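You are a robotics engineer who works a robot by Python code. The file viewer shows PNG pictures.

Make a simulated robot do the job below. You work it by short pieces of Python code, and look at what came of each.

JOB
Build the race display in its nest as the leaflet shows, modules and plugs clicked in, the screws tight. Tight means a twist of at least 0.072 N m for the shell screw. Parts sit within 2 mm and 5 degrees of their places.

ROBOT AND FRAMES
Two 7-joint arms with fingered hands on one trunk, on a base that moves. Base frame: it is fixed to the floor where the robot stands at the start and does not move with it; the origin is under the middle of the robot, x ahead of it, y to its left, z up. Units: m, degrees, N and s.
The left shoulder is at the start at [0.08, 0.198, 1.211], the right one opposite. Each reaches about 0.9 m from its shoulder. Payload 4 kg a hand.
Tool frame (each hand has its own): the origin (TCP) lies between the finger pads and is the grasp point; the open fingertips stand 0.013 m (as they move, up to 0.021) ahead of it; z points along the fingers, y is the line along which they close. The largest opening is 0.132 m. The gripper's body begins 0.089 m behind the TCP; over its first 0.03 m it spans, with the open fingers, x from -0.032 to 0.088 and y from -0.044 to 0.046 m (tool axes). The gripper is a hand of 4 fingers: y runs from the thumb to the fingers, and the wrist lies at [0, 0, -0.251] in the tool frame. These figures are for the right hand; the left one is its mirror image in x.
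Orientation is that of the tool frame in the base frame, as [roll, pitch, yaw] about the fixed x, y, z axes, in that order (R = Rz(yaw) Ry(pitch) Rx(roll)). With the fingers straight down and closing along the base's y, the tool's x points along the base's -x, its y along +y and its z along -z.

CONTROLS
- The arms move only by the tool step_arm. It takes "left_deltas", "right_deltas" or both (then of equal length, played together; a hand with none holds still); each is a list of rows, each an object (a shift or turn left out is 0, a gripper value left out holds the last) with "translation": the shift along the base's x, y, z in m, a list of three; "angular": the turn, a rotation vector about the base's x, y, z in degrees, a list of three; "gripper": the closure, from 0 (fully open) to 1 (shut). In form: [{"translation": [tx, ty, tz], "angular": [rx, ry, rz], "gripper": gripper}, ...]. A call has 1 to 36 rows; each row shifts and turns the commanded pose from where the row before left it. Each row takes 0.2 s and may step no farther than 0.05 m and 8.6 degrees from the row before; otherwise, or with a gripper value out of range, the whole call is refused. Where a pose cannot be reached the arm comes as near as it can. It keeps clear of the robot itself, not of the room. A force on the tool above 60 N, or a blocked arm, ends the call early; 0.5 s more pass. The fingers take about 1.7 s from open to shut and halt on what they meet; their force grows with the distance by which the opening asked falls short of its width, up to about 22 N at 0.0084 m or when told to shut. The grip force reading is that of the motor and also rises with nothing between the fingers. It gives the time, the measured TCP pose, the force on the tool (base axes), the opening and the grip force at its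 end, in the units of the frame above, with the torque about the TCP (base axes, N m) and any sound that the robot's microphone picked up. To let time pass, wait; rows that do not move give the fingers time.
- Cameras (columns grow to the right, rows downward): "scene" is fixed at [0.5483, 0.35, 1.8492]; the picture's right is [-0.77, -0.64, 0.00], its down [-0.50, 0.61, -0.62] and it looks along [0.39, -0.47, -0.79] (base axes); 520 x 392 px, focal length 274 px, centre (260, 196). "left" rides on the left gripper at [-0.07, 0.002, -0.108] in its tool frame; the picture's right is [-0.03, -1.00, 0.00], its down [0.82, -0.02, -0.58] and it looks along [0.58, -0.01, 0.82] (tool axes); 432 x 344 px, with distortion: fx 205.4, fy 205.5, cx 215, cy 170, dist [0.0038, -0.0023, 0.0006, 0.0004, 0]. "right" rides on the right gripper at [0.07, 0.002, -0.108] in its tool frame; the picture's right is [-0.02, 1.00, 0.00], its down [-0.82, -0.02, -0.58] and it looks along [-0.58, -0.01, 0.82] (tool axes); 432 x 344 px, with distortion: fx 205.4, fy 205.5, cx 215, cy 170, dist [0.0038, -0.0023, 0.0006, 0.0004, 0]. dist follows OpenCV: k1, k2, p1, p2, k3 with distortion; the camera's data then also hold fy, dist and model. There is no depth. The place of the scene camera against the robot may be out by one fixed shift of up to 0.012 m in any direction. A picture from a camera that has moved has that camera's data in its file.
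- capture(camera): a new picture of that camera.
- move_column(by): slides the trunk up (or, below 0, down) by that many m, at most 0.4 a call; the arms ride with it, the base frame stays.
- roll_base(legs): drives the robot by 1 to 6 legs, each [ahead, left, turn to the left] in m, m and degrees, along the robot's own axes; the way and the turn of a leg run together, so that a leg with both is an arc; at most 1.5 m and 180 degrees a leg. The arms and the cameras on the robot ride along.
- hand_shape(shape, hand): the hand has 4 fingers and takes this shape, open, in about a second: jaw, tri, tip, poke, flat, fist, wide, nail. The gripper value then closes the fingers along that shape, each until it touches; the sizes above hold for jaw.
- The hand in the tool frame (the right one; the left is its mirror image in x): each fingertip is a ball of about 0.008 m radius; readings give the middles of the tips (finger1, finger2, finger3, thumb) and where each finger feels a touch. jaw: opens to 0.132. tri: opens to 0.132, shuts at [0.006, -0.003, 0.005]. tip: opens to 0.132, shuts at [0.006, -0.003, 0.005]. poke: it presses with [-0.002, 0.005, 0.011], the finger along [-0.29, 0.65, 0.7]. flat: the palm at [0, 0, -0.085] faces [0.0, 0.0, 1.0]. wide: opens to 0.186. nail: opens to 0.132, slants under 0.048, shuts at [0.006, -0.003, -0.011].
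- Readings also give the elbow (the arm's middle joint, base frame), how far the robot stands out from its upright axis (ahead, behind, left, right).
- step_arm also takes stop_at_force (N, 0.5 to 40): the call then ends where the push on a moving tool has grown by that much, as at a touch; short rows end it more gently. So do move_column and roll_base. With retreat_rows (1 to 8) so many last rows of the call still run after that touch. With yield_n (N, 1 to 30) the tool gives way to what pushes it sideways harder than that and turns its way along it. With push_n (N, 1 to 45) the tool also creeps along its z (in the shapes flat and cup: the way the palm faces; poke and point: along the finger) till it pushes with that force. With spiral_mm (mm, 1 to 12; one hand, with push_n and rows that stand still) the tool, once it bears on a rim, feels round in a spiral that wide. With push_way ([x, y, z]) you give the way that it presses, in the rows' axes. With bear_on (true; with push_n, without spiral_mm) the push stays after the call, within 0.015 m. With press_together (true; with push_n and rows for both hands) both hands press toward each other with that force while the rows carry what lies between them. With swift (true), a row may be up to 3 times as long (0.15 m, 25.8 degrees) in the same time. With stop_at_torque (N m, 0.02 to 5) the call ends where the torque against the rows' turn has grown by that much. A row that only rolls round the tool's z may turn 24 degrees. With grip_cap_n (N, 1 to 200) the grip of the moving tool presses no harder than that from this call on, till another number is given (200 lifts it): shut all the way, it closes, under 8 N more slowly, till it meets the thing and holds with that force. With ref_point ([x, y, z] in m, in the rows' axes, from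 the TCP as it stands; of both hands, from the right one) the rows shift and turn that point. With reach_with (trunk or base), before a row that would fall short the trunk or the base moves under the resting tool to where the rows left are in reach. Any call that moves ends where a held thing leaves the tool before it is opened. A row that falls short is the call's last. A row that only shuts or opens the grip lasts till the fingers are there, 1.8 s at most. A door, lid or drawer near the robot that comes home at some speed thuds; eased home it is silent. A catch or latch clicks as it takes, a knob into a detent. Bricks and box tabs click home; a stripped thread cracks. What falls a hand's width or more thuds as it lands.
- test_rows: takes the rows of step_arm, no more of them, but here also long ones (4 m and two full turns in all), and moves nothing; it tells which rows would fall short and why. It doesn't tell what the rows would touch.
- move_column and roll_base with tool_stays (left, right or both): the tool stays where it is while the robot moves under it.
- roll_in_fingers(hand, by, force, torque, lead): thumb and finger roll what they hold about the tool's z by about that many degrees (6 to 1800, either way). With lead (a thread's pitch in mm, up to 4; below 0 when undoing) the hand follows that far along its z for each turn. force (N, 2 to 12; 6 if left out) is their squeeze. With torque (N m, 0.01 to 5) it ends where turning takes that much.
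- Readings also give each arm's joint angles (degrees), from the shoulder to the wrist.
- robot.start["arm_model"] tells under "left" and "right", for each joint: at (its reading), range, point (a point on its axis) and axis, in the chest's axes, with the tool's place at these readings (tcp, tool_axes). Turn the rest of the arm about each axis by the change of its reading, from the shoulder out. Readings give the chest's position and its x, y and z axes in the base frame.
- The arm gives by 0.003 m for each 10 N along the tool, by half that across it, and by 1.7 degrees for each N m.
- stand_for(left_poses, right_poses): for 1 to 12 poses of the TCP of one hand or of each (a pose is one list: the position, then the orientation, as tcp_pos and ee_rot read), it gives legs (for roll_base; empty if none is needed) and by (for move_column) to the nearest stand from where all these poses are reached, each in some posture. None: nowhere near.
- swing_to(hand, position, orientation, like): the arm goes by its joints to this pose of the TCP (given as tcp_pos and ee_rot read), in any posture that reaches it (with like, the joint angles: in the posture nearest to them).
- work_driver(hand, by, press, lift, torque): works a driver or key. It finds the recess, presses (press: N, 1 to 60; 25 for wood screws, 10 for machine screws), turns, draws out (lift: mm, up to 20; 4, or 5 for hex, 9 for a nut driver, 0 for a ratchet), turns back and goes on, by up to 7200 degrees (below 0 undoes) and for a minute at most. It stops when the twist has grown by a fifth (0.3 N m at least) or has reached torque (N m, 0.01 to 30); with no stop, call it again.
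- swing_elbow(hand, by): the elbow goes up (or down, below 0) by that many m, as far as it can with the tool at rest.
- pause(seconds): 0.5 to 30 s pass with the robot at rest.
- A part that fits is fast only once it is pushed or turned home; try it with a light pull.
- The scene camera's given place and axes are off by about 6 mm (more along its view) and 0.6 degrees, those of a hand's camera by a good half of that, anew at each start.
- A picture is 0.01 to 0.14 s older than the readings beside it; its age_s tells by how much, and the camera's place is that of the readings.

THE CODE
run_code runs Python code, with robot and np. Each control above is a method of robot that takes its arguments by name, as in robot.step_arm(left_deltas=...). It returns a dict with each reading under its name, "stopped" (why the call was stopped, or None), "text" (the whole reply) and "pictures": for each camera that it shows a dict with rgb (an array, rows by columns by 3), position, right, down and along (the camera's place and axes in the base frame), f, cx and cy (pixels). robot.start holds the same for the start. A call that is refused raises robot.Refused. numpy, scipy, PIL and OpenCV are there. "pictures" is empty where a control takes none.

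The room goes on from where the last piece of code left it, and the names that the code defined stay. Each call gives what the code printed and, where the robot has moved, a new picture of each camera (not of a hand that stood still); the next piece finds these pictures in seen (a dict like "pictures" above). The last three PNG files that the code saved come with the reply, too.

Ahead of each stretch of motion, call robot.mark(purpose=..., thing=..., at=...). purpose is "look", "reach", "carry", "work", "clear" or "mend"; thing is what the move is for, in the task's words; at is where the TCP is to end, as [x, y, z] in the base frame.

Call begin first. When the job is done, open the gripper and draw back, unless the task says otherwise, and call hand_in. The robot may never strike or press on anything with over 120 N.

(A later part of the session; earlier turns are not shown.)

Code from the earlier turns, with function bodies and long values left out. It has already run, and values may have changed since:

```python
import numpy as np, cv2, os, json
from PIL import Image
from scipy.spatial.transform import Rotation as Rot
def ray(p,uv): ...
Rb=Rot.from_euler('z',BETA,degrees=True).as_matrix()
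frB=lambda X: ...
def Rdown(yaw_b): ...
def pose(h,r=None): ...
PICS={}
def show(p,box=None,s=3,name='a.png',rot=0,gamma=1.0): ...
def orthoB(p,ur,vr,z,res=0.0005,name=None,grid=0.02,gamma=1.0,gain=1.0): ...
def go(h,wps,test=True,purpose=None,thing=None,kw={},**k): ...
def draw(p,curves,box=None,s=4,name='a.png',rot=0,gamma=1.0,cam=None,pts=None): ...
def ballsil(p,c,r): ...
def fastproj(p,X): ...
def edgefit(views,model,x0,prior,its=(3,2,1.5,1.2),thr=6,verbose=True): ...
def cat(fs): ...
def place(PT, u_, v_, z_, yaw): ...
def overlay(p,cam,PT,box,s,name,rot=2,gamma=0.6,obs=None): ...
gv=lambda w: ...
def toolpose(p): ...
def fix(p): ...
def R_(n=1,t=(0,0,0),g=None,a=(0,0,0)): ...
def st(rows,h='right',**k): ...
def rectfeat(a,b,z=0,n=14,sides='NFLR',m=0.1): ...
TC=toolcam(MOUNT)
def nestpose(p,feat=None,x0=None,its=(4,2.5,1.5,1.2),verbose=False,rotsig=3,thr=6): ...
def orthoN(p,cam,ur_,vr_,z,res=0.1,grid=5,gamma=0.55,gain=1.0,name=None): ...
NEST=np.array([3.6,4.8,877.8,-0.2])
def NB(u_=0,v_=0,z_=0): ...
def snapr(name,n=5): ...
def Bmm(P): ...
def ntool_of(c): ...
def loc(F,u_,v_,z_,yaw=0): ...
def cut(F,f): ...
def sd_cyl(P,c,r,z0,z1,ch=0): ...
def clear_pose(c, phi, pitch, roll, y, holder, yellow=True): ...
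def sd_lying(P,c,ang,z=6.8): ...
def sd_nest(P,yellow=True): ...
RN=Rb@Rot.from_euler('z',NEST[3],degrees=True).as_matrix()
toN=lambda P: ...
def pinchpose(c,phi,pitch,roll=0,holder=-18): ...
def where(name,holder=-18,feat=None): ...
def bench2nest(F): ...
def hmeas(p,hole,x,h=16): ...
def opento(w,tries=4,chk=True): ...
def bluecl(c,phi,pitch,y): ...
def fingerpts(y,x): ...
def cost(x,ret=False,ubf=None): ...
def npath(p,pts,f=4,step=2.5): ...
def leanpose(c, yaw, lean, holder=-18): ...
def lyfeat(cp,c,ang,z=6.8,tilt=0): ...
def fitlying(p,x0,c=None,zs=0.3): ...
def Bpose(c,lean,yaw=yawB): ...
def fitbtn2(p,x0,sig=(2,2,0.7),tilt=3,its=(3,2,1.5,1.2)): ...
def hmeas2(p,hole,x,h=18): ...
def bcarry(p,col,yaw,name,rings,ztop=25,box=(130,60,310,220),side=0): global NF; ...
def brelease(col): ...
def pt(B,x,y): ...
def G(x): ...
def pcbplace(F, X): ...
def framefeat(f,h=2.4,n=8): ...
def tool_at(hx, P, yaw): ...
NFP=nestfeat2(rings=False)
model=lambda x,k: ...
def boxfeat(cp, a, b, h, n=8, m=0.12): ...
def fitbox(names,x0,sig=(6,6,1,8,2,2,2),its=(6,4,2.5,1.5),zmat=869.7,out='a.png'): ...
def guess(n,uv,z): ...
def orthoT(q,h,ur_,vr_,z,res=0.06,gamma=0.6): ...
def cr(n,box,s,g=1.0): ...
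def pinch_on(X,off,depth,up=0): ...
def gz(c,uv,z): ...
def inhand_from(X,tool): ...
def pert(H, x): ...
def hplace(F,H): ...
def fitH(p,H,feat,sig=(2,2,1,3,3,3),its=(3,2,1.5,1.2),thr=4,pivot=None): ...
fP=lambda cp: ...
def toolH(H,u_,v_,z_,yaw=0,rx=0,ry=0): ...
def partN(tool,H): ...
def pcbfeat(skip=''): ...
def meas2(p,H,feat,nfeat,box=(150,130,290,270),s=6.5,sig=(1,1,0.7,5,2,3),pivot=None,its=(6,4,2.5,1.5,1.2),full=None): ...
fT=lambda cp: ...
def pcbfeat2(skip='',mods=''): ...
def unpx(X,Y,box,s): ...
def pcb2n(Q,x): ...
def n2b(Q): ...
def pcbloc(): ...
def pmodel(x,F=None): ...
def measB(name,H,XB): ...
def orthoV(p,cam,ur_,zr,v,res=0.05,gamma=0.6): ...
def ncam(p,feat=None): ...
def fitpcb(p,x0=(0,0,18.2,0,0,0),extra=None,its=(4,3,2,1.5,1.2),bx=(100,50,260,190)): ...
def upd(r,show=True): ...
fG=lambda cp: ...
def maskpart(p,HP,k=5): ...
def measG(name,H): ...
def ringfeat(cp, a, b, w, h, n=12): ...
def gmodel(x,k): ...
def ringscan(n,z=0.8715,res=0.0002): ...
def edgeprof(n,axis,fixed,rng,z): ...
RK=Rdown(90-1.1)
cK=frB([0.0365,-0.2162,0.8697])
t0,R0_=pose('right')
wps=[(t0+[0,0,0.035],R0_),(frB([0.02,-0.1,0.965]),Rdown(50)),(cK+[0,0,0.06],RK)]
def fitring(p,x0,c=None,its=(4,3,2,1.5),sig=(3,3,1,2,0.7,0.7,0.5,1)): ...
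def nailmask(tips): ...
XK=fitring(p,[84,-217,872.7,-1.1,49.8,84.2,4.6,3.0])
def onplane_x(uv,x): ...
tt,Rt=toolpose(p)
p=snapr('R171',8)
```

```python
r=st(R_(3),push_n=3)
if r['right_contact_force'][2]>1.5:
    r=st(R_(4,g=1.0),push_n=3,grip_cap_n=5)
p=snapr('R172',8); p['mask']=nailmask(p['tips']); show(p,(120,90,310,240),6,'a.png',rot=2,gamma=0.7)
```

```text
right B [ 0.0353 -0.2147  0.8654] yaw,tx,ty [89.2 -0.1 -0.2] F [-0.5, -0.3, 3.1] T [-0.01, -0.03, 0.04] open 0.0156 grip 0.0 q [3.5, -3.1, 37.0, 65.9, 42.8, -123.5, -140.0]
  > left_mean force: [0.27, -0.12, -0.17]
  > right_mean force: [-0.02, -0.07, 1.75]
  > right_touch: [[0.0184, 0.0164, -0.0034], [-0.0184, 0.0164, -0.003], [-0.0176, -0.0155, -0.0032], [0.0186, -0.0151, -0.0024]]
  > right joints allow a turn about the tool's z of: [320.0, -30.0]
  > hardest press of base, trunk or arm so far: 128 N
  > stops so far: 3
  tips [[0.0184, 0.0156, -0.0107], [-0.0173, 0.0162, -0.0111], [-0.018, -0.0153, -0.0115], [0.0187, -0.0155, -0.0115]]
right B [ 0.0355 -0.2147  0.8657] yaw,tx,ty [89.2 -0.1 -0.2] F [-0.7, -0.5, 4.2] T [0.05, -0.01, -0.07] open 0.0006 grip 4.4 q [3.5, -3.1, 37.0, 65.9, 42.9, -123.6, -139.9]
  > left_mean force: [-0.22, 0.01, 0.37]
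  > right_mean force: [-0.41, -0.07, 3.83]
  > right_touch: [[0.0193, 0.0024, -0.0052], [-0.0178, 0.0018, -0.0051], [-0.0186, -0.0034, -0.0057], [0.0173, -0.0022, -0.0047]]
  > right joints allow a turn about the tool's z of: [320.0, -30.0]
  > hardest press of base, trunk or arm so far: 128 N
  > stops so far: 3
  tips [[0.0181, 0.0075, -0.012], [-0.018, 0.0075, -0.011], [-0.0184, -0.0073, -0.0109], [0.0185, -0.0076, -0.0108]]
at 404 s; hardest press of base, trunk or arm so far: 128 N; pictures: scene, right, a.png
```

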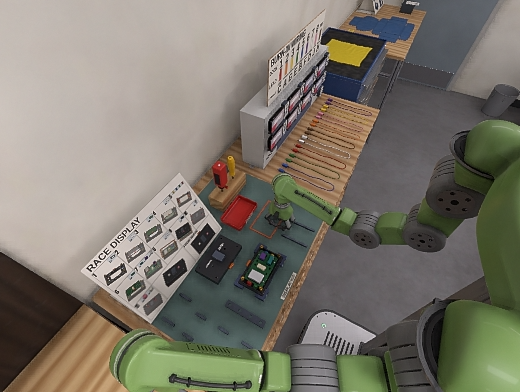

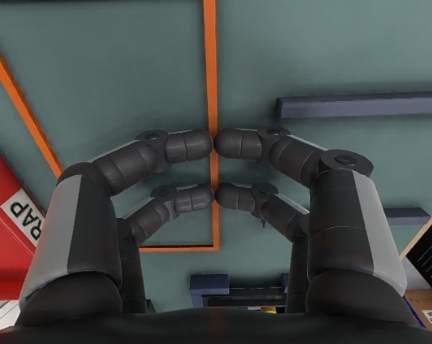

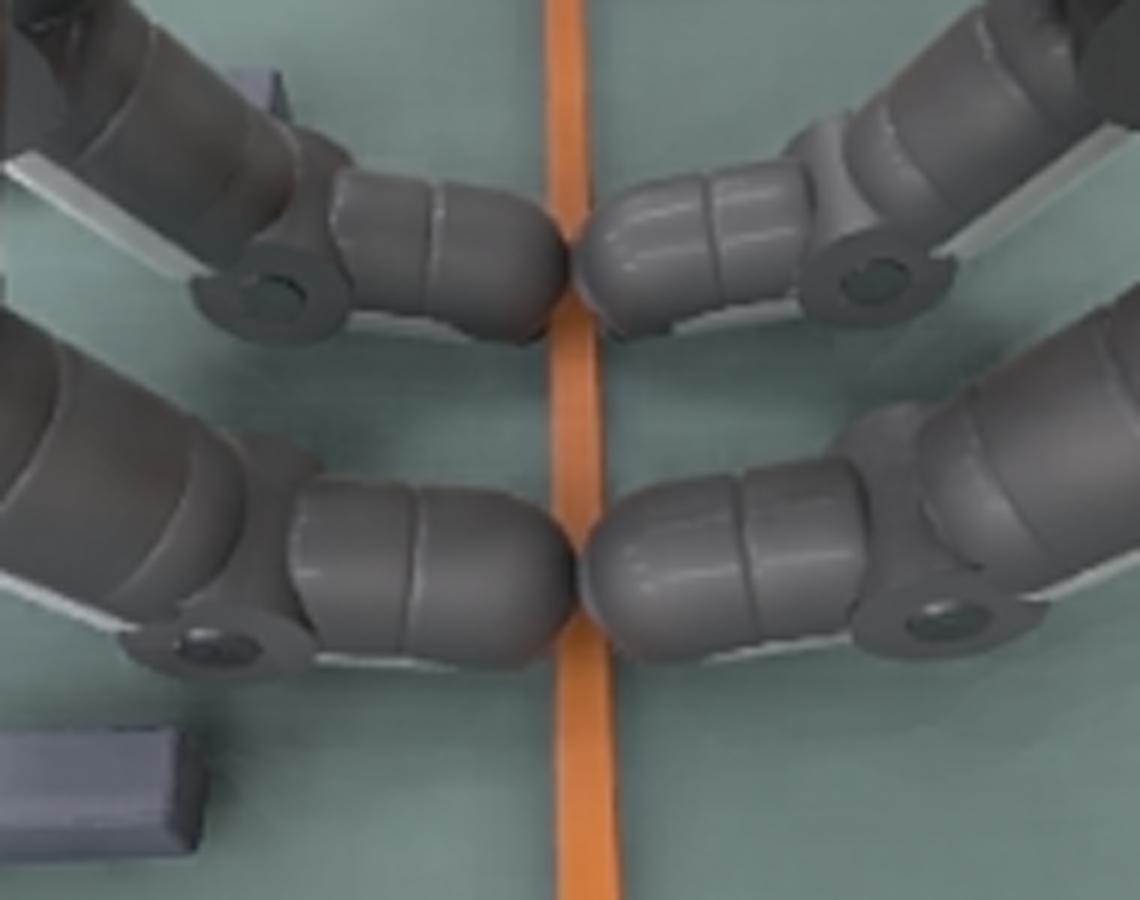

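```python
XK2=np.array([XK[0]-0.9,XK[1]-0.5,872.2,XK[3]])
p172=p
robot.mark(purpose='carry',thing='gasket',at=[float(x) for x in NB(-47.5,0,22)])
r=st(R_(3,[0,0,0.008]))
p=snapr('R173',3); p['mask']=nailmask(p['tips']); show(p,None,2.8,'a.png',rot=2,gamma=0.7)
```

```text
right B [ 0.0353 -0.2138  0.8906] yaw,tx,ty [89.2 -0.2 -0.3] F [0.2, -0.1, -0.3] T [-0.02, 0.02, 0.01] open 0.0006 grip 5.2 q [3.4, -4.8, 41.1, 66.8, 46.2, -128.9, -136.5]
  > right_touch: [[0.0187, 0.0016, -0.004], [-0.0188, 0.0018, -0.0043], [-0.018, -0.0033, -0.0051], [0.0207, -0.0027, -0.0052]]
  > right joints allow a turn about the tool's z of: [320.0, -40.0]
  > hardest press of base, trunk or arm so far: 128 N
  > stops so far: 3
  tips [[0.0184, 0.0064, -0.0105], [-0.0182, 0.0072, -0.0119], [-0.0184, -0.0073, -0.0109], [0.0185, -0.0076, -0.0108]]
at 405 s; hardest press of base, trunk or arm so far: 128 N; pictures: scene, right, a.png
```

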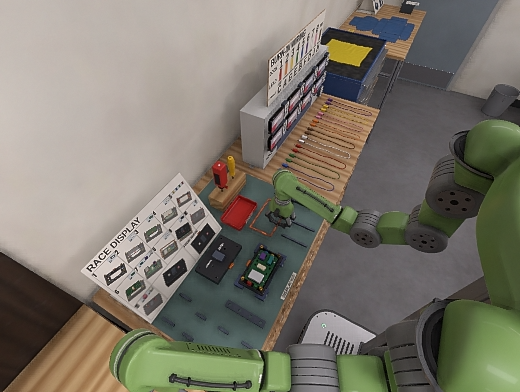

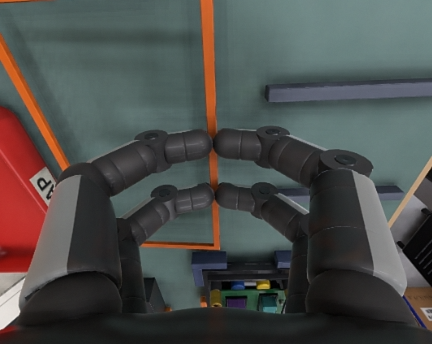

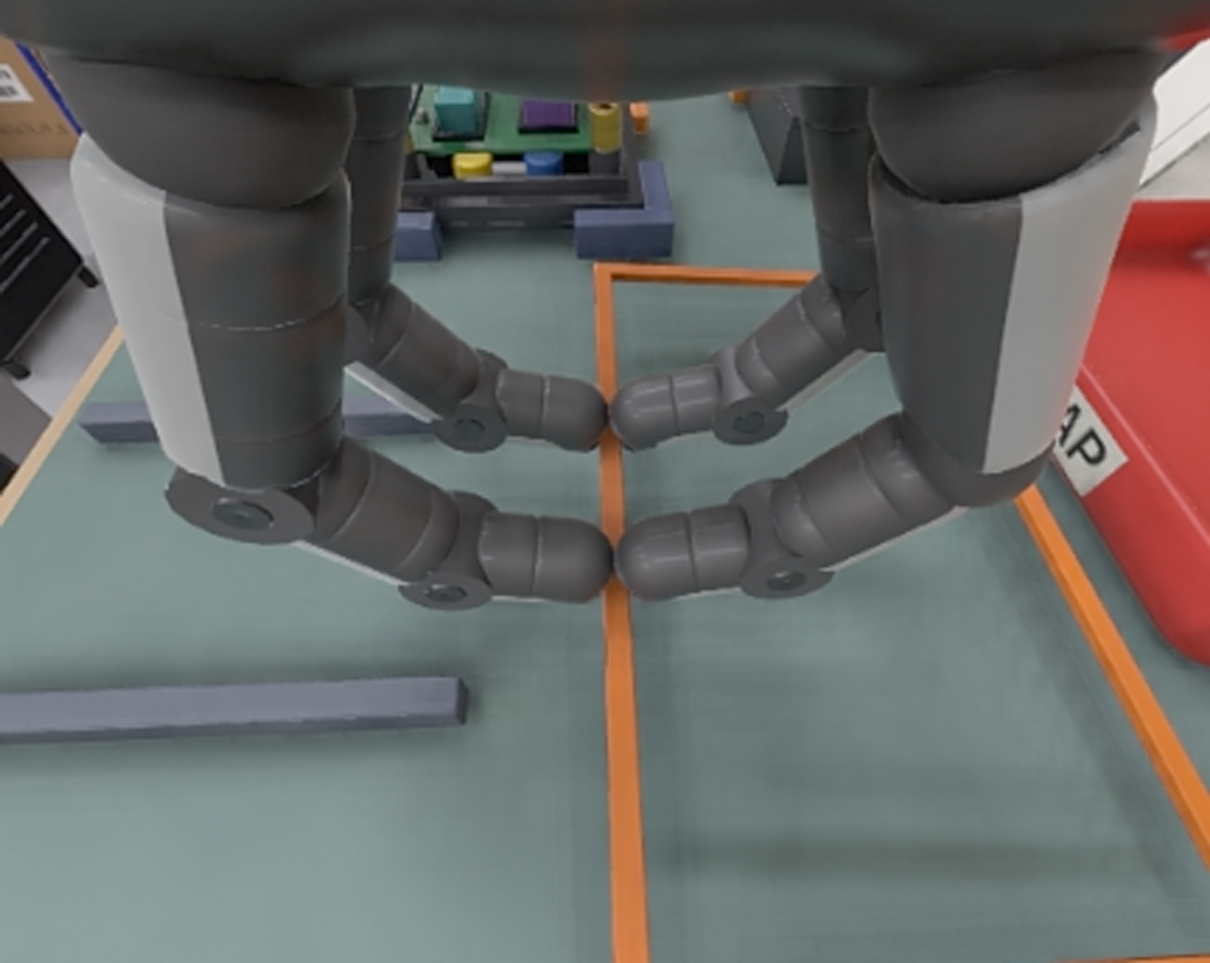

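```python
def ringtop(n=14): return cat([rectfeat(49.8,84.2,0,n,'FLRN',m=0.05),rectfeat(45.3,79.7,0,n,'FLRN',m=0.05)])
Mk=np.array([[0,-1,0],[-1,0,0],[0,0,-1.]])   # ring axes in the tool frame at yaw 90
HK0=(np.array([0.0015,-0.0478,-0.0056]),Mk@Rot.from_euler('z',-0.4,degrees=True).as_matrix())
fK=lambda cp:ringfeat(cp,49.8,84.2,4.5,2.5,14)
HK,HP,ho=fitH(p172,HK0,ringtop(),sig=(1,3,0.7,0.5,0.5,1),pivot=[-47.5,0,0],its=(4,3,2,1.5),thr=8); print(HK[0])
a=overlay(p172,TC,HP,(0,0,260,260),2.5,None,gamma=0.8)
Hd=pert(HK,[-0.2,0,-4.1,0,5,0])
H1,HP,ho=fitH(p,Hd,ringtop(),sig=(0.7,0.7,1,1,6,1),pivot=[-47.5,0,0],its=(6,4,3,2,1.5),thr=8); print(partN(toolpose(p),H1))
b=overlay(p,TC,HP,(0,0,260,260),2.5,None,gamma=0.8); Image.fromarray(np.hstack([a,b])).save('a.png')
p2=snapr('R174',3); p2['mask']=nailmask(p2['tips'])
H2,HP,ho=fitH(p2,H1,ringtop(),sig=(0.7,0.7,1,1,6,1),pivot=[-47.5,0,0],its=(6,4,3,2,1.5),thr=8); print(partN(toolpose(p2),H2))
```

```text
view 0 n 40 / 112 med px 0.13
in-hand change [ 0.    0.22 -0.4   0.18  0.2  -0.01] sd [0.09 1.13 0.31 0.38 0.29 0.1 ]
[ 0.0013 -0.0478 -0.0052]
view 0 n 37 / 112 med px 0.20
in-hand change [ 0.32  0.54 -0.38  0.11 -0.12  0.6 ] sd [0.13 0.64 0.32 0.36 0.47 0.12]
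[  80.05 -220.5    13.91   -0.45    0.14    4.81]
view 0 n 37 / 112 med px 0.20
in-hand change [ 0.04  0.09 -0.15  0.12 -0.23  0.03] sd [0.13 0.65 0.31 0.34 0.45 0.12]
[  80.08 -220.41   13.76   -0.42    0.26    4.58]
at 405 s; hardest press of base, trunk or arm so far: 128 N; pictures: a.png
```

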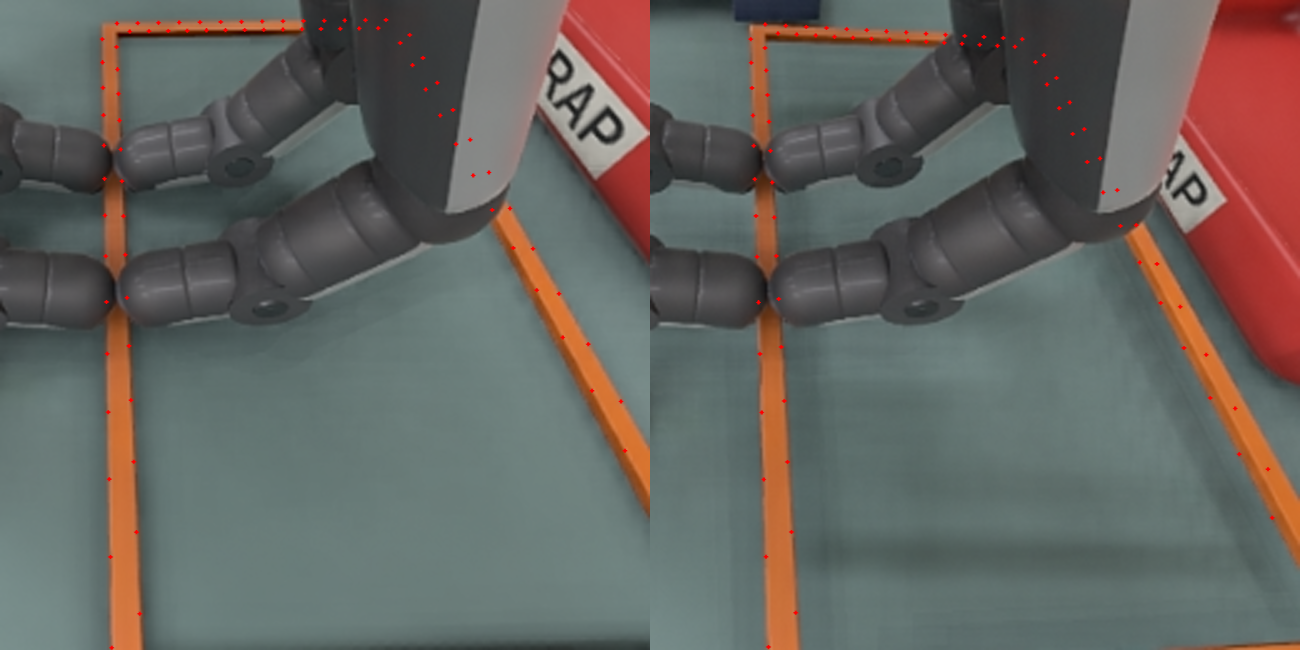

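```python
HK=H2
def toolK(H,un,v,zn,yaw=0,ry=None,rx=0):
    # place the near bar's top centre at nest (un,v,zn); ry None keeps the hand upright
    if ry is None: ry=partN((np.zeros(3),Rdown(90)),H)[5]
    M=RN@Rot.from_euler('xyz',[rx,ry,yaw],degrees=True).as_matrix(); Rt=M@H[1].T
    return NB(un,v,zn)-Rt@(H[0]+H[1]@np.array([-0.04755,0,0])),Rt
t0,R0_=pose('right')
t1,R1_=toolK(HK,-47.5,-15,62); t2,R2_=toolK(HK,-47.3,0,45)
r=go('right',[(t0+[0,0,0.03],R0_),(frB([0.025,-0.18,0.937]),R0_),(t1,R1_),(t2,R2_)],vmax=0.03,start=toolpose(p2))
def measK(name,H,n=4):
    p=snapr(name,n); p['mask']=nailmask(p['tips'])
    H2,HP,ho=fitH(p,H,ringtop(),sig=(0.7,0.7,0.7,1,6,1),pivot=[-47.5,0,0],its=(6,4,3,2,1.5),thr=8)
    o=p['rgbf'][...,0]-p['rgbf'][...,2]; org=(o>90)&(p['rgbf'][...,1]<0.62*p['rgbf'][...,0])
    q=dict(p,mask=p['mask']|(cv2.dilate(org.astype(np.uint8),np.ones((5,5),np.uint8))>0))
    c,x,sd,ob,PT=nestpose(q,NFP,its=(4,2.5,1.5,1.2),verbose=True,thr=4); p['ncam']=c; p['ntool']=ntool_of(c); print('cam corr',(Rb.T@x[:3]).round(2),(Rb.T@x[3:]).round(2))
    e=partN(p['ntool'],H2); print('ring',e,'by readings',partN(toolpose(p),H2))
    Rm=Rot.from_euler('xyz',[e[4],e[5],e[3]],degrees=True); print('inner bottom corners',(Rm.apply([[-45.3,-79.7,-2.5],[45.3,-79.7,-2.5],[45.3,79.7,-2.5],[-45.3,79.7,-2.5]])+e[:3]).round(1).tolist())
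    bx=(0,0,300,280); a=overlay(p,c,PT,bx,3.6,None,gamma=0.6); b=overlay(p,TC,HP,bx,3.6,None,gamma=0.6)
    Image.fromarray(np.where(np.abs(b.astype(int)-draw(p,[],bx,3.6,None,2,0.6)).sum(2,keepdims=True)>0,b,a)).save('a.png')
    return p,H2
p,H2=measK('R175',HK)
```

```text
right B [-0.0439  0.0054  0.9165] yaw,tx,ty [89.6 -0.6  0.4] F [0.2, 0.2, 0.0] T [0.02, 0.02, -0.01] open 0.0004 grip 5.0 q [-29.8, -16.0, 56.2, 65.1, 49.5, -134.2, -100.3]
  > right_touch: [[0.0185, 0.0019, -0.0041], [-0.0192, 0.0018, -0.0037], [-0.0184, -0.0029, -0.0036], [0.0199, -0.0028, -0.0054]]
  > right joints allow a turn about the tool's z of: [280.0, -80.0]
  > hardest press of base, trunk or arm so far: 128 N
  > stops so far: 3
view 0 n 41 / 112 med px 0.14
in-hand change [ 0.15 -0.04 -0.07 -0.64  0.22  0.08] sd [0.12 0.61 0.27 0.29 0.34 0.12]
view 0 n 83 / 192 med px 0.14
cam corr [-0.96  0.74 -0.6 ] [ 0.63  0.4  -0.61]
ring [-0.66 -0.19 38.43  0.05 -0.66  5.51] by readings [ 0.31 -0.96 39.    0.08 -0.7   5.49]
inner bottom corners [[-45.8, -80.0, 41.2], [44.3, -79.9, 32.5], [44.0, 79.5, 30.7], [-46.1, 79.4, 39.4]]
at 408 s; hardest press of base, trunk or arm so far: 128 N; pictures: scene, right, a.png
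```

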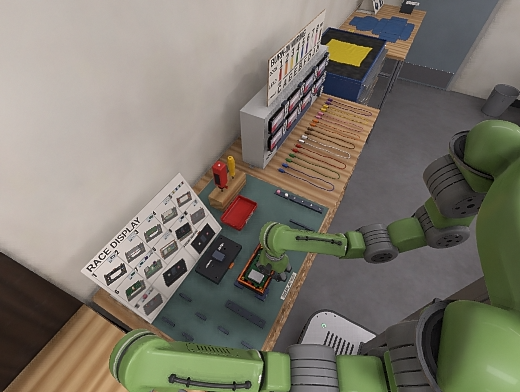

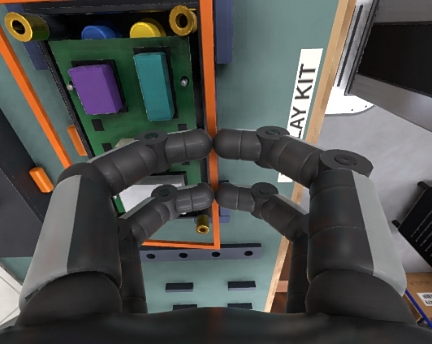

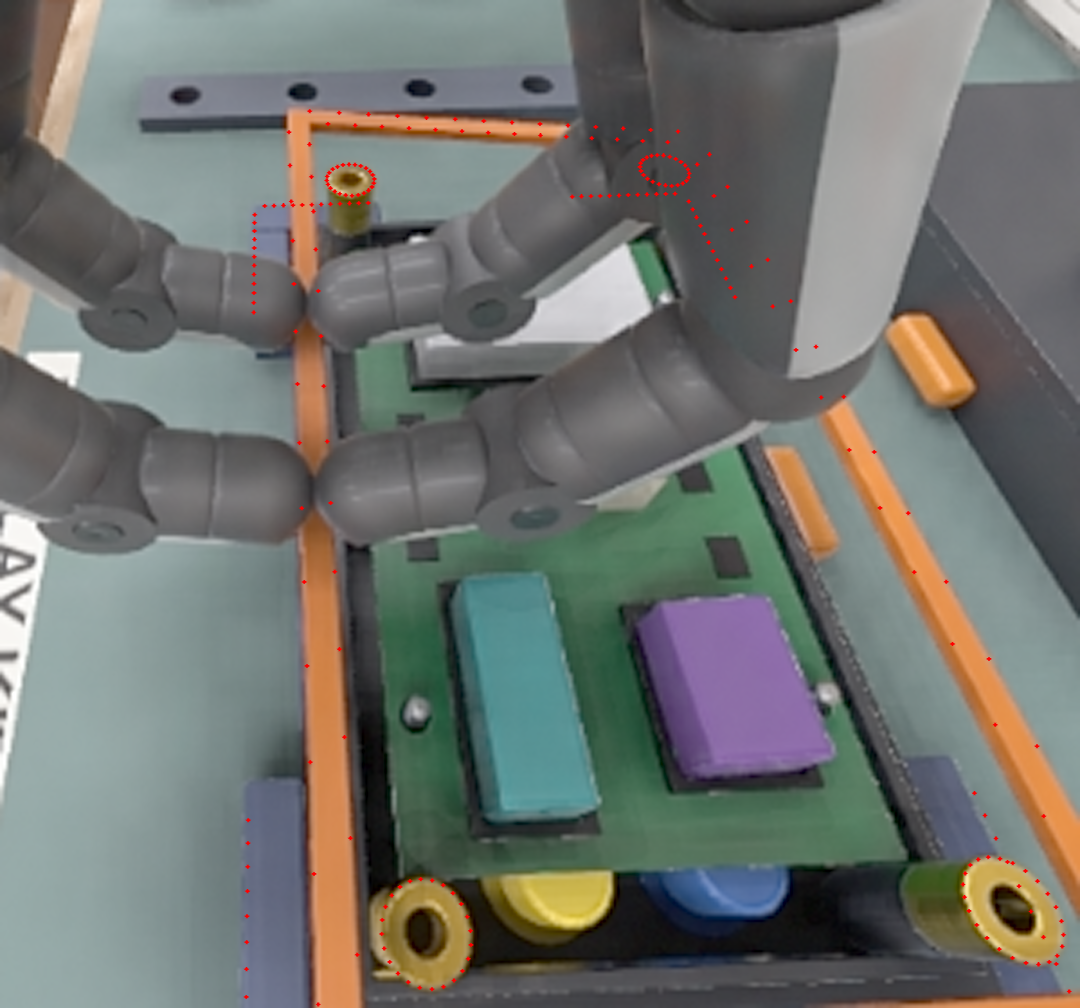

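```python
c=p['ncam']; print('cam',toN(c['position']).round(1))
a=orthoN(p,c,(-56,-30),(-88,-30),13,res=0.06,grid=2,gamma=0.5)
b=orthoN(p,c,(-52,52),(-88,-64),13,res=0.12,grid=4,gamma=0.5); b=np.rot90(b,-1)
Image.fromarray(a).save('a.png'); Image.fromarray(np.ascontiguousarray(b)).save('b.png')
o=p['rgbf'][...,0]-p['rgbf'][...,2]
e=partN(p['ntool'],H2); Rm=Rot.from_euler('xyz',[e[4],e[5],e[3]],degrees=True); nrm=RN@Rm.apply([0,0,1]); P0=NB(*e[:3])
for col in (20,35,50,70,90,110,130,150):
    pr=o[:8,col-1:col+2].mean(1); 
    i=np.flatnonzero(pr<70)
    if len(i) and i[0]>0:
        y=i[0]-1+(pr[i[0]-1]-70)/(pr[i[0]-1]-pr[i[0]]); r_=ray(c,np.array([col,y]))[0]; P=c['position']+r_*((P0-c['position'])@nrm)/(r_@nrm); print(col,round(y,2),toN(P).round(2))
    else: print(col,pr.round(0))
```

```text
cam [-50.2 -67.3 145.6]
20 2.39 [ 28.18 -78.51  36.56]
35 1.56 [ 21.5  -78.49  37.2 ]
50 0.34 [ 14.86 -78.6   37.85]
70 [20.  8.  0. -2. -3. -2. -2. -1.]
90 [-4. -3. -3. -3. -2. -2. -1. -1.]
110 [-3. -3. -3. -3. -3. -3. -2. -2.]
130 [-3. -3. -3. -3. -4. -3. -3. -2.]
150 [-3. -3. -3. -3. -2. -1. -1. -0.]
at 408 s; hardest press of base, trunk or arm so far: 128 N; pictures: a.png, b.png
```

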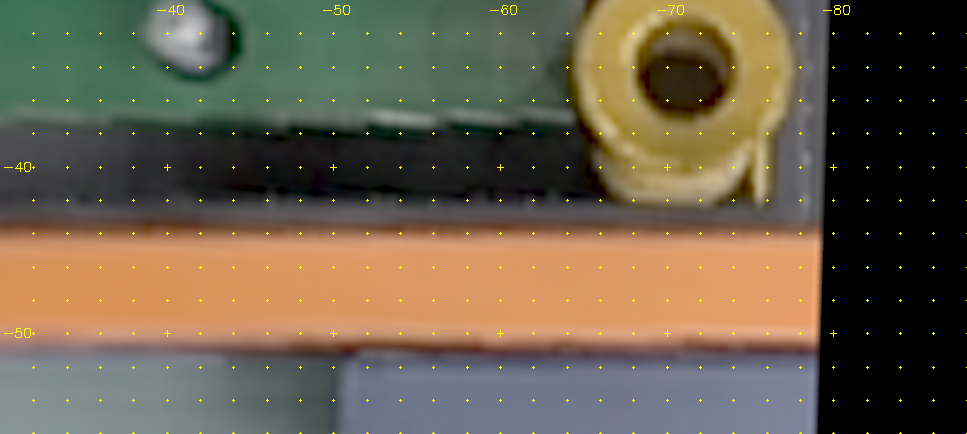

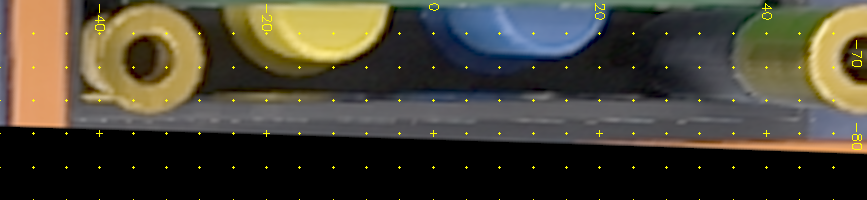

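```python
HK=pert(H2,[0,1.0,0,0,0,0])
_fitH0=fitH
t2,R2_=toolK(HK,-45.0,0,37.0,ry=12.5)
r=go('right',[(t2,R2_)],start=p['ntool'],vmax=0.004,wmax=2.0,kw=dict(stop_at_force=2.5))
p,H2=measK('R176',HK)
def shortbar(p,H2):
    c=p['ncam']; o=p['rgbf'][...,0]-p['rgbf'][...,2]
    e=partN(p['ntool'],H2); Rm=Rot.from_euler('xyz',[e[4],e[5],e[3]],degrees=True); nrm=RN@Rm.apply([0,0,1]); P0=NB(*e[:3])-nrm*0.0025; out=[]
    for col in (20,28,35,42,50,70,90):
        pr=o[:8,col-1:col+2].mean(1); i=np.flatnonzero(pr<70)
        if len(i) and i[0]>0:
            y=i[0]-1+(pr[i[0]-1]-70)/(pr[i[0]-1]-pr[i[0]]); r_=ray(c,np.array([col,y]))[0]; P=c['position']+r_*((P0-c['position'])@nrm)/(r_@nrm); out.append(toN(P).round(1).tolist())
    print('short bar inner edge',out)
shortbar(p,H2)
```

```text
right B [-0.0429  0.0056  0.9094] yaw,tx,ty [89.2  0.3  7.4] F [-0.7, -0.1, 0.2] T [0.01, 0.0, 0.0] open 0.0004 grip 4.9 q [-27.1, -10.8, 56.6, 56.0, 56.5, -138.3, -98.7]
  > right_touch: [[0.0168, 0.0017, -0.0036], [-0.0188, 0.0017, -0.0039], [-0.0173, -0.003, -0.004], [0.0203, -0.0029, -0.005]]
  > right joints allow a turn about the tool's z of: [290.0, -90.0]
  > hardest press of base, trunk or arm so far: 128 N
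  > stops so far: 3
view 0 n 41 / 112 med px 0.14
in-hand change [-0.16 -0.17  0.44 -0.36 -0.4  -0.06] sd [0.13 0.62 0.26 0.29 0.34 0.12]
view 0 n 65 / 192 med px 0.26
cam corr [-0.12 -0.14 -1.2 ] [ 0.91 -1.46  0.14]
ring [ 0.79 -0.43 26.17 -0.26 -0.22 12.02] by readings [ 0.76 -0.4  27.25 -0.28 -0.27 12.1 ]
inner bottom corners [[-44.3, -79.9, 33.5], [44.3, -80.3, 14.6], [44.9, 79.1, 14.0], [-43.7, 79.5, 32.9]]
short bar inner edge [[29.5, -80.0, 17.7], [26.0, -79.9, 18.5], [22.9, -79.8, 19.1], [19.8, -79.9, 19.8], [16.3, -79.9, 20.5]]
at 409 s; hardest press of base, trunk or arm so far: 128 N; pictures: scene, right, a.png
```

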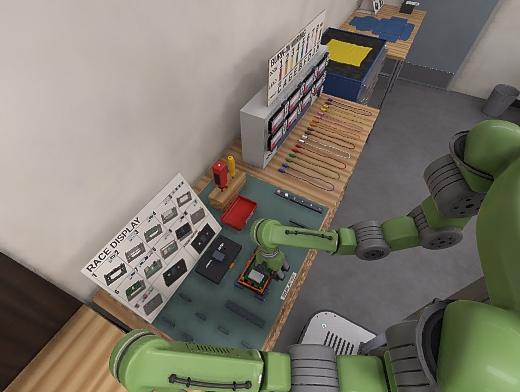

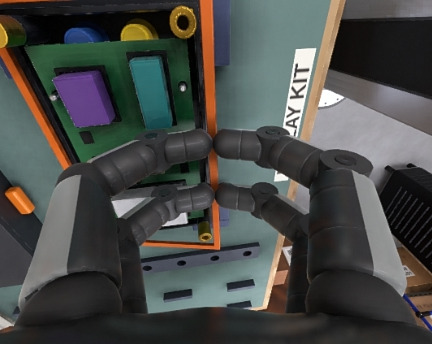

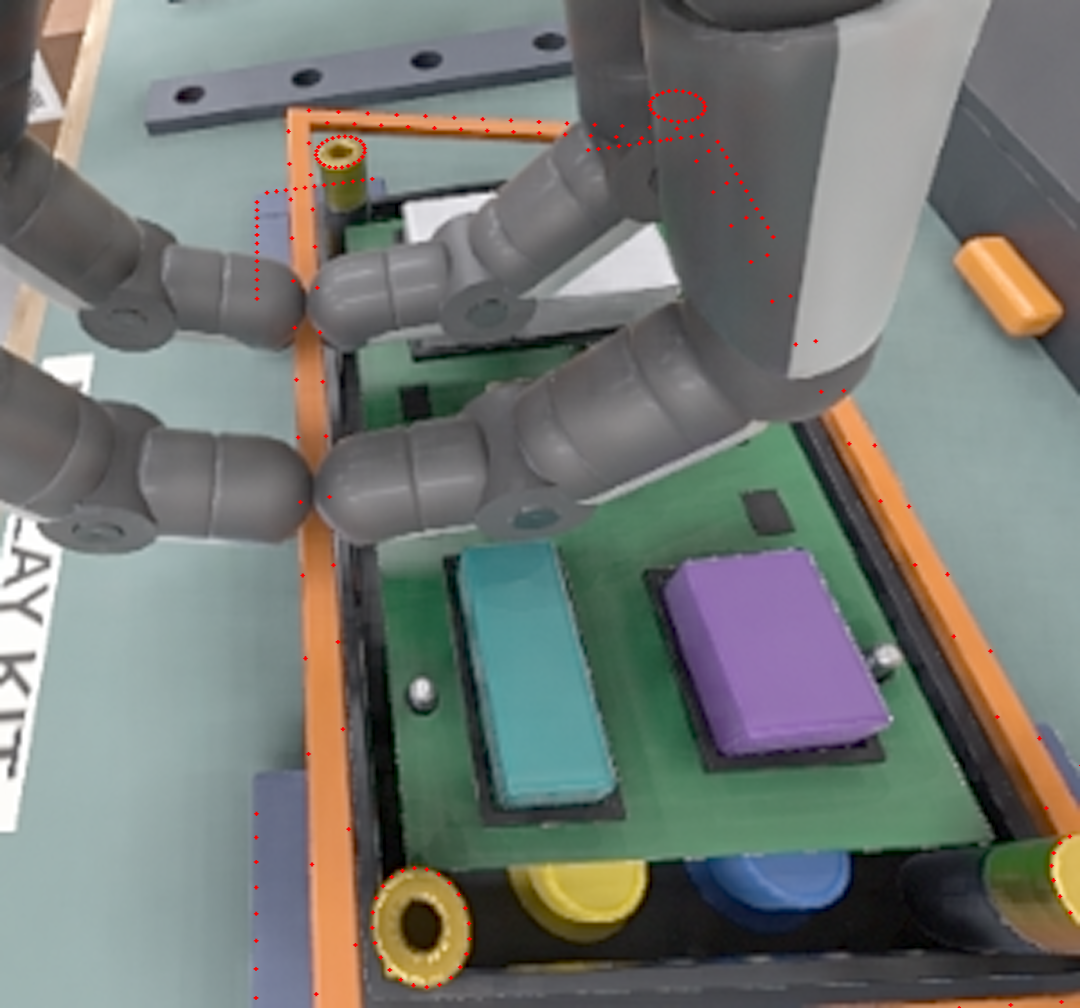

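```python
r=st(R_(1,[0.0005,0.0001,-0.0005])+R_(1,[0.0002,0,-0.0015])+R_(1,[0,0,-0.0015])+R_(1,[0,0,-0.001]),stop_at_force=2)
p,H2=measK('R177',HK); shortbar(p,H2)
```

```text
right B [-0.0411  0.0059  0.9063] yaw,tx,ty [89.2  0.2  7.2] F [-0.4, 0.1, -0.4] T [0.01, 0.02, 0.02] open 0.0004 grip 5.1 q [-27.1, -10.3, 55.7, 55.9, 55.8, -137.4, -99.4]
  > right_touch: [[0.0169, 0.002, -0.0041], [-0.0203, 0.0014, -0.004], [-0.0173, -0.0024, -0.0035], [0.0211, -0.0032, -0.0047]]
  > right joints allow a turn about the tool's z of: [290.0, -90.0]
  > hardest press of base, trunk or arm so far: 128 N
  > stops so far: 3
  tips [[0.0184, 0.0064, -0.0105], [-0.0182, 0.0072, -0.0119], [-0.0184, -0.0073, -0.0109], [0.0185, -0.0076, -0.0108]]
view 0 n 41 / 112 med px 0.16
in-hand change [-0.23 -0.12  0.61 -0.32 -0.6   0.01] sd [0.13 0.62 0.26 0.29 0.35 0.13]
view 0 n 45 / 192 med px 0.23
cam corr [-0.32  0.33 -0.2 ] [ 1.45 -0.59 -1.36]
ring [ 2.08  0.42 22.9  -0.27 -0.22 11.7 ] by readings [ 2.25 -0.01 22.97 -0.21 -0.31 11.74]
inner bottom corners [[-43.1, -79.1, 29.9], [45.6, -79.5, 11.6], [46.2, 79.9, 11.0], [-42.5, 80.3, 29.3]]
short bar inner edge [[30.6, -79.1, 14.7], [27.1, -79.1, 15.4], [24.1, -79.0, 16.0], [21.0, -79.0, 16.7], [17.5, -79.0, 17.4]]
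at 411 s; hardest press of base, trunk or arm so far: 128 N; pictures: scene, right, a.png
```

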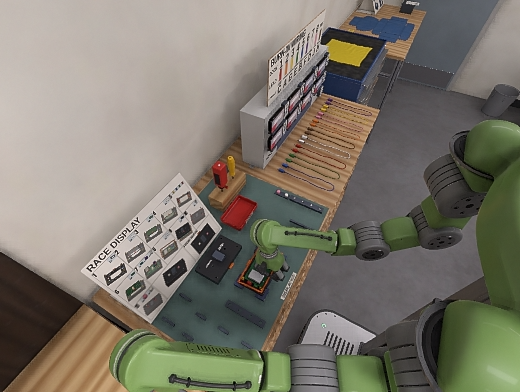

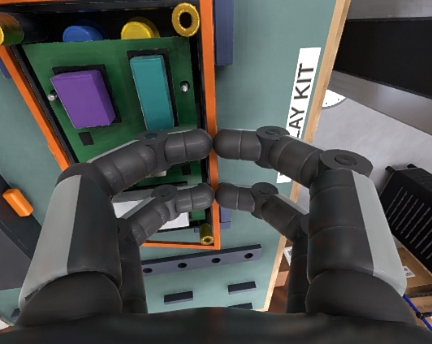

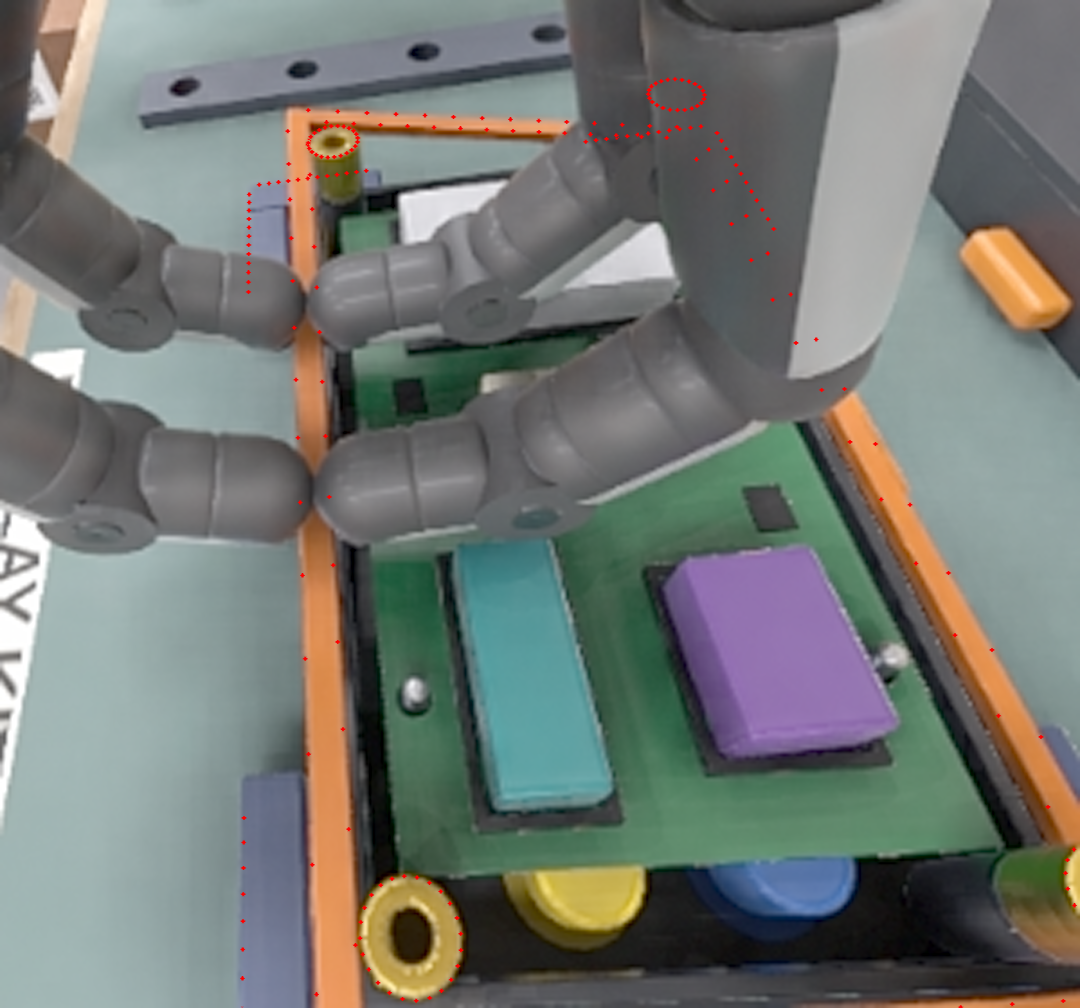

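```python
r=st(R_(1,[-0.0004,-0.0002,-0.0006])+R_(1,[-0.0003,-0.0001,-0.0007]),stop_at_force=2)
p,H2=measK('R178',HK); shortbar(p,H2)
```

```text
right B [-0.0422  0.004   0.9047] yaw,tx,ty [89.2  0.2  7.2] F [0.2, 0.3, 0.1] T [0.02, 0.01, -0.01] open 0.0004 grip 5.1 q [-27.1, -10.5, 55.7, 56.1, 55.7, -137.3, -99.5]
  > right_touch: [[0.0176, 0.002, -0.0043], [-0.0197, 0.0024, -0.0033], [-0.018, -0.0028, -0.0042], [0.0204, -0.0031, -0.0042]]
  > right joints allow a turn about the tool's z of: [290.0, -90.0]
  > hardest press of base, trunk or arm so far: 128 N
  > stops so far: 3
  tips [[0.0184, 0.0064, -0.0105], [-0.0182, 0.0072, -0.0119], [-0.0184, -0.0073, -0.0109], [0.0185, -0.0076, -0.0108]]
view 0 n 41 / 112 med px 0.18
in-hand change [-0.16 -0.18  0.56 -0.39 -0.42 -0.1 ] sd [0.13 0.62 0.26 0.29 0.35 0.13]
view 0 n 50 / 192 med px 0.17
cam corr [-0.22  0.52 -0.02] [ 0.65 -2.6  -2.59]
ring [ 1.47 -0.27 22.49 -0.47 -0.35 11.76] by readings [ 1.23 -0.77 22.37 -0.33 -0.39 11.91]
inner bottom corners [[-43.9, -79.6, 29.8], [44.8, -80.3, 11.3], [45.9, 79.1, 10.3], [-42.8, 79.8, 28.8]]
short bar inner edge [[29.9, -79.8, 14.4], [26.3, -79.8, 15.1], [23.3, -79.7, 15.8], [20.2, -79.7, 16.4], [16.7, -79.8, 17.1]]
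at 411 s; hardest press of base, trunk or arm so far: 128 N; pictures: scene, a.png
```

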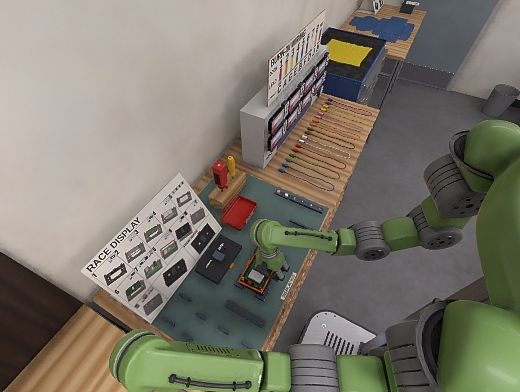

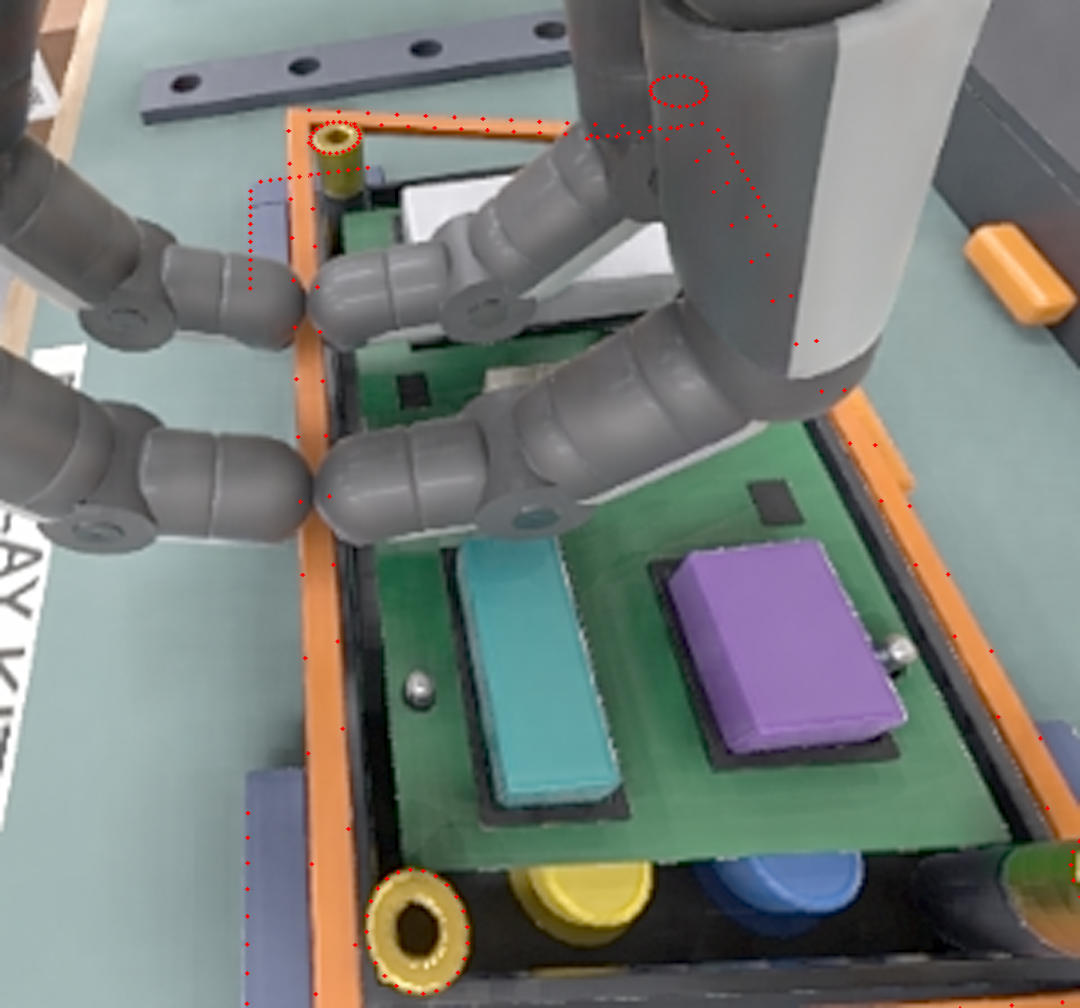

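```python
robot.mark(purpose='clear',thing='gasket',at=[float(x) for x in pose('right')[0]+[0,0,0.05]])
r=opento(0.008)
r=st(R_(1))
p=snapr('R179',6); p['mask']=nailmask(p['tips']); show(p,(0,0,300,280),3.6,'a.png',rot=2,gamma=0.6)
```

```text
pairs open 7.4 7.6 touch None
right B [-0.0422  0.004   0.9048] yaw,tx,ty [89.2  0.2  7.2] F [0.4, -1.5, -0.5] T [-0.02, 0.0, 0.03] open 0.007 grip 0.0 q [-27.1, -10.5, 55.7, 56.1, 55.7, -137.3, -99.5]
  > left_mean force: [-0.23, -0.06, -0.27]
  > right_mean force: [-0.4, -0.15, 0.15]
  > right joints allow a turn about the tool's z of: [290.0, -90.0]
  > hardest press of base, trunk or arm so far: 128 N
  > stops so far: 3
  tips [[0.0185, 0.0119, -0.0107], [-0.0174, 0.0119, -0.0111], [-0.0178, -0.0117, -0.0101], [0.0193, -0.0123, -0.0115]]
at 413 s; hardest press of base, trunk or arm so far: 128 N; pictures: scene, right, a.png
```

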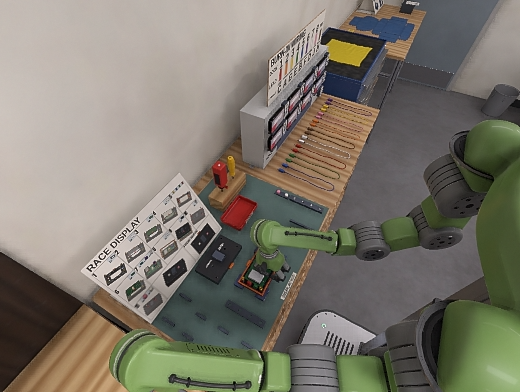

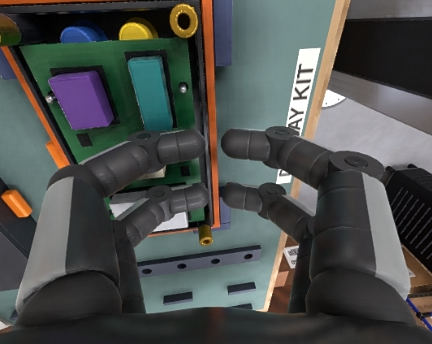

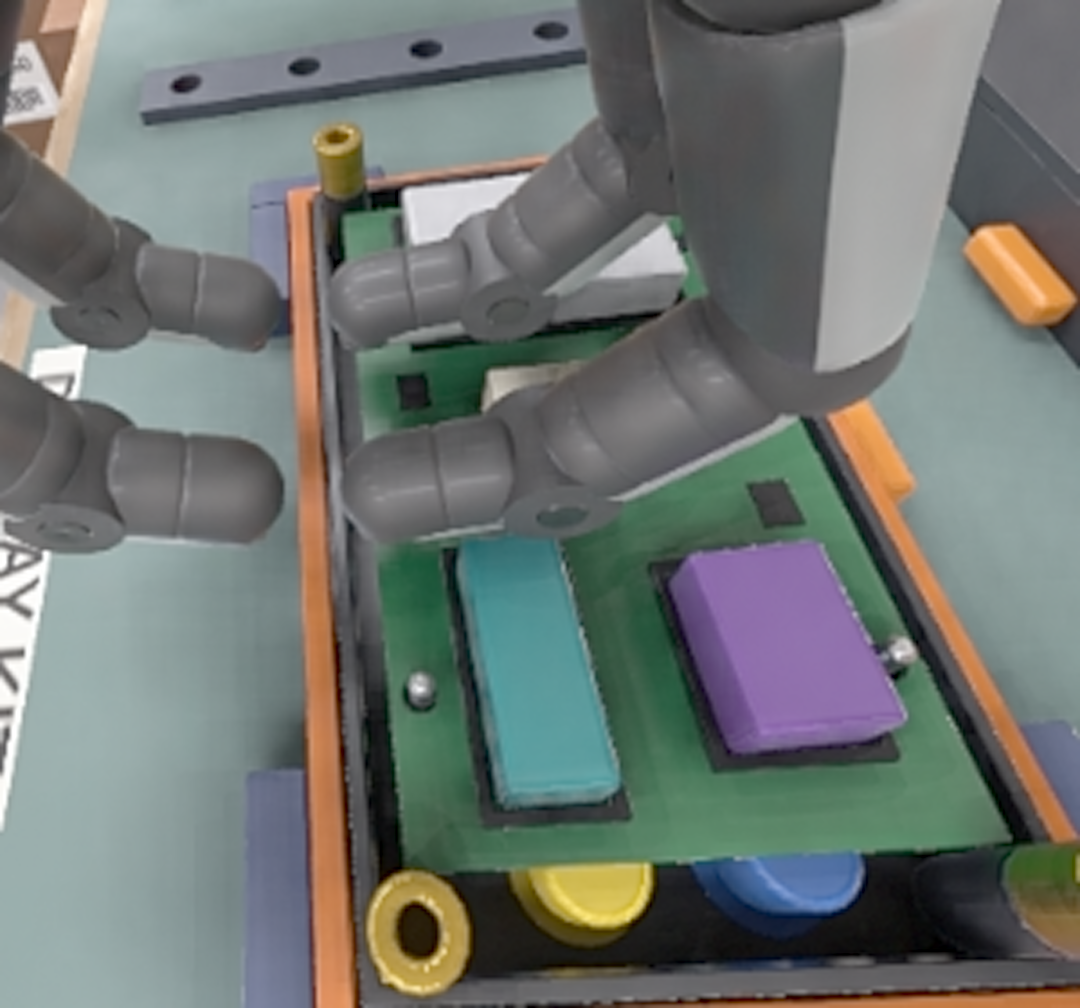

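```python
p['ncam']=PICS['R178']['ncam']
overlay(p,p['ncam'],place(loc(ringtop(20),0,0,10.5),*NEST),(0,0,300,280),3.6,'a.png');
ims=[]
for n in ['R164','R122','R161']:
    q=PICS[n]; c=q.get('ncam') or fix(q)
    ims.append(orthoB(c,(0.09,0.24),(-0.06,0.15),0.897,res=0.00035,grid=0.02,gamma=0.55))
ims.append(orthoB(fix(PICS['R139']),(0.09,0.24),(-0.06,0.15),0.897,res=0.00035,grid=0.02,gamma=0.55))
Image.fromarray(np.vstack([np.hstack(ims[:2]),np.hstack(ims[2:])])).save('b.png')
```

```text
at 413 s; hardest press of base, trunk or arm so far: 128 N; pictures: a.png, b.png
```

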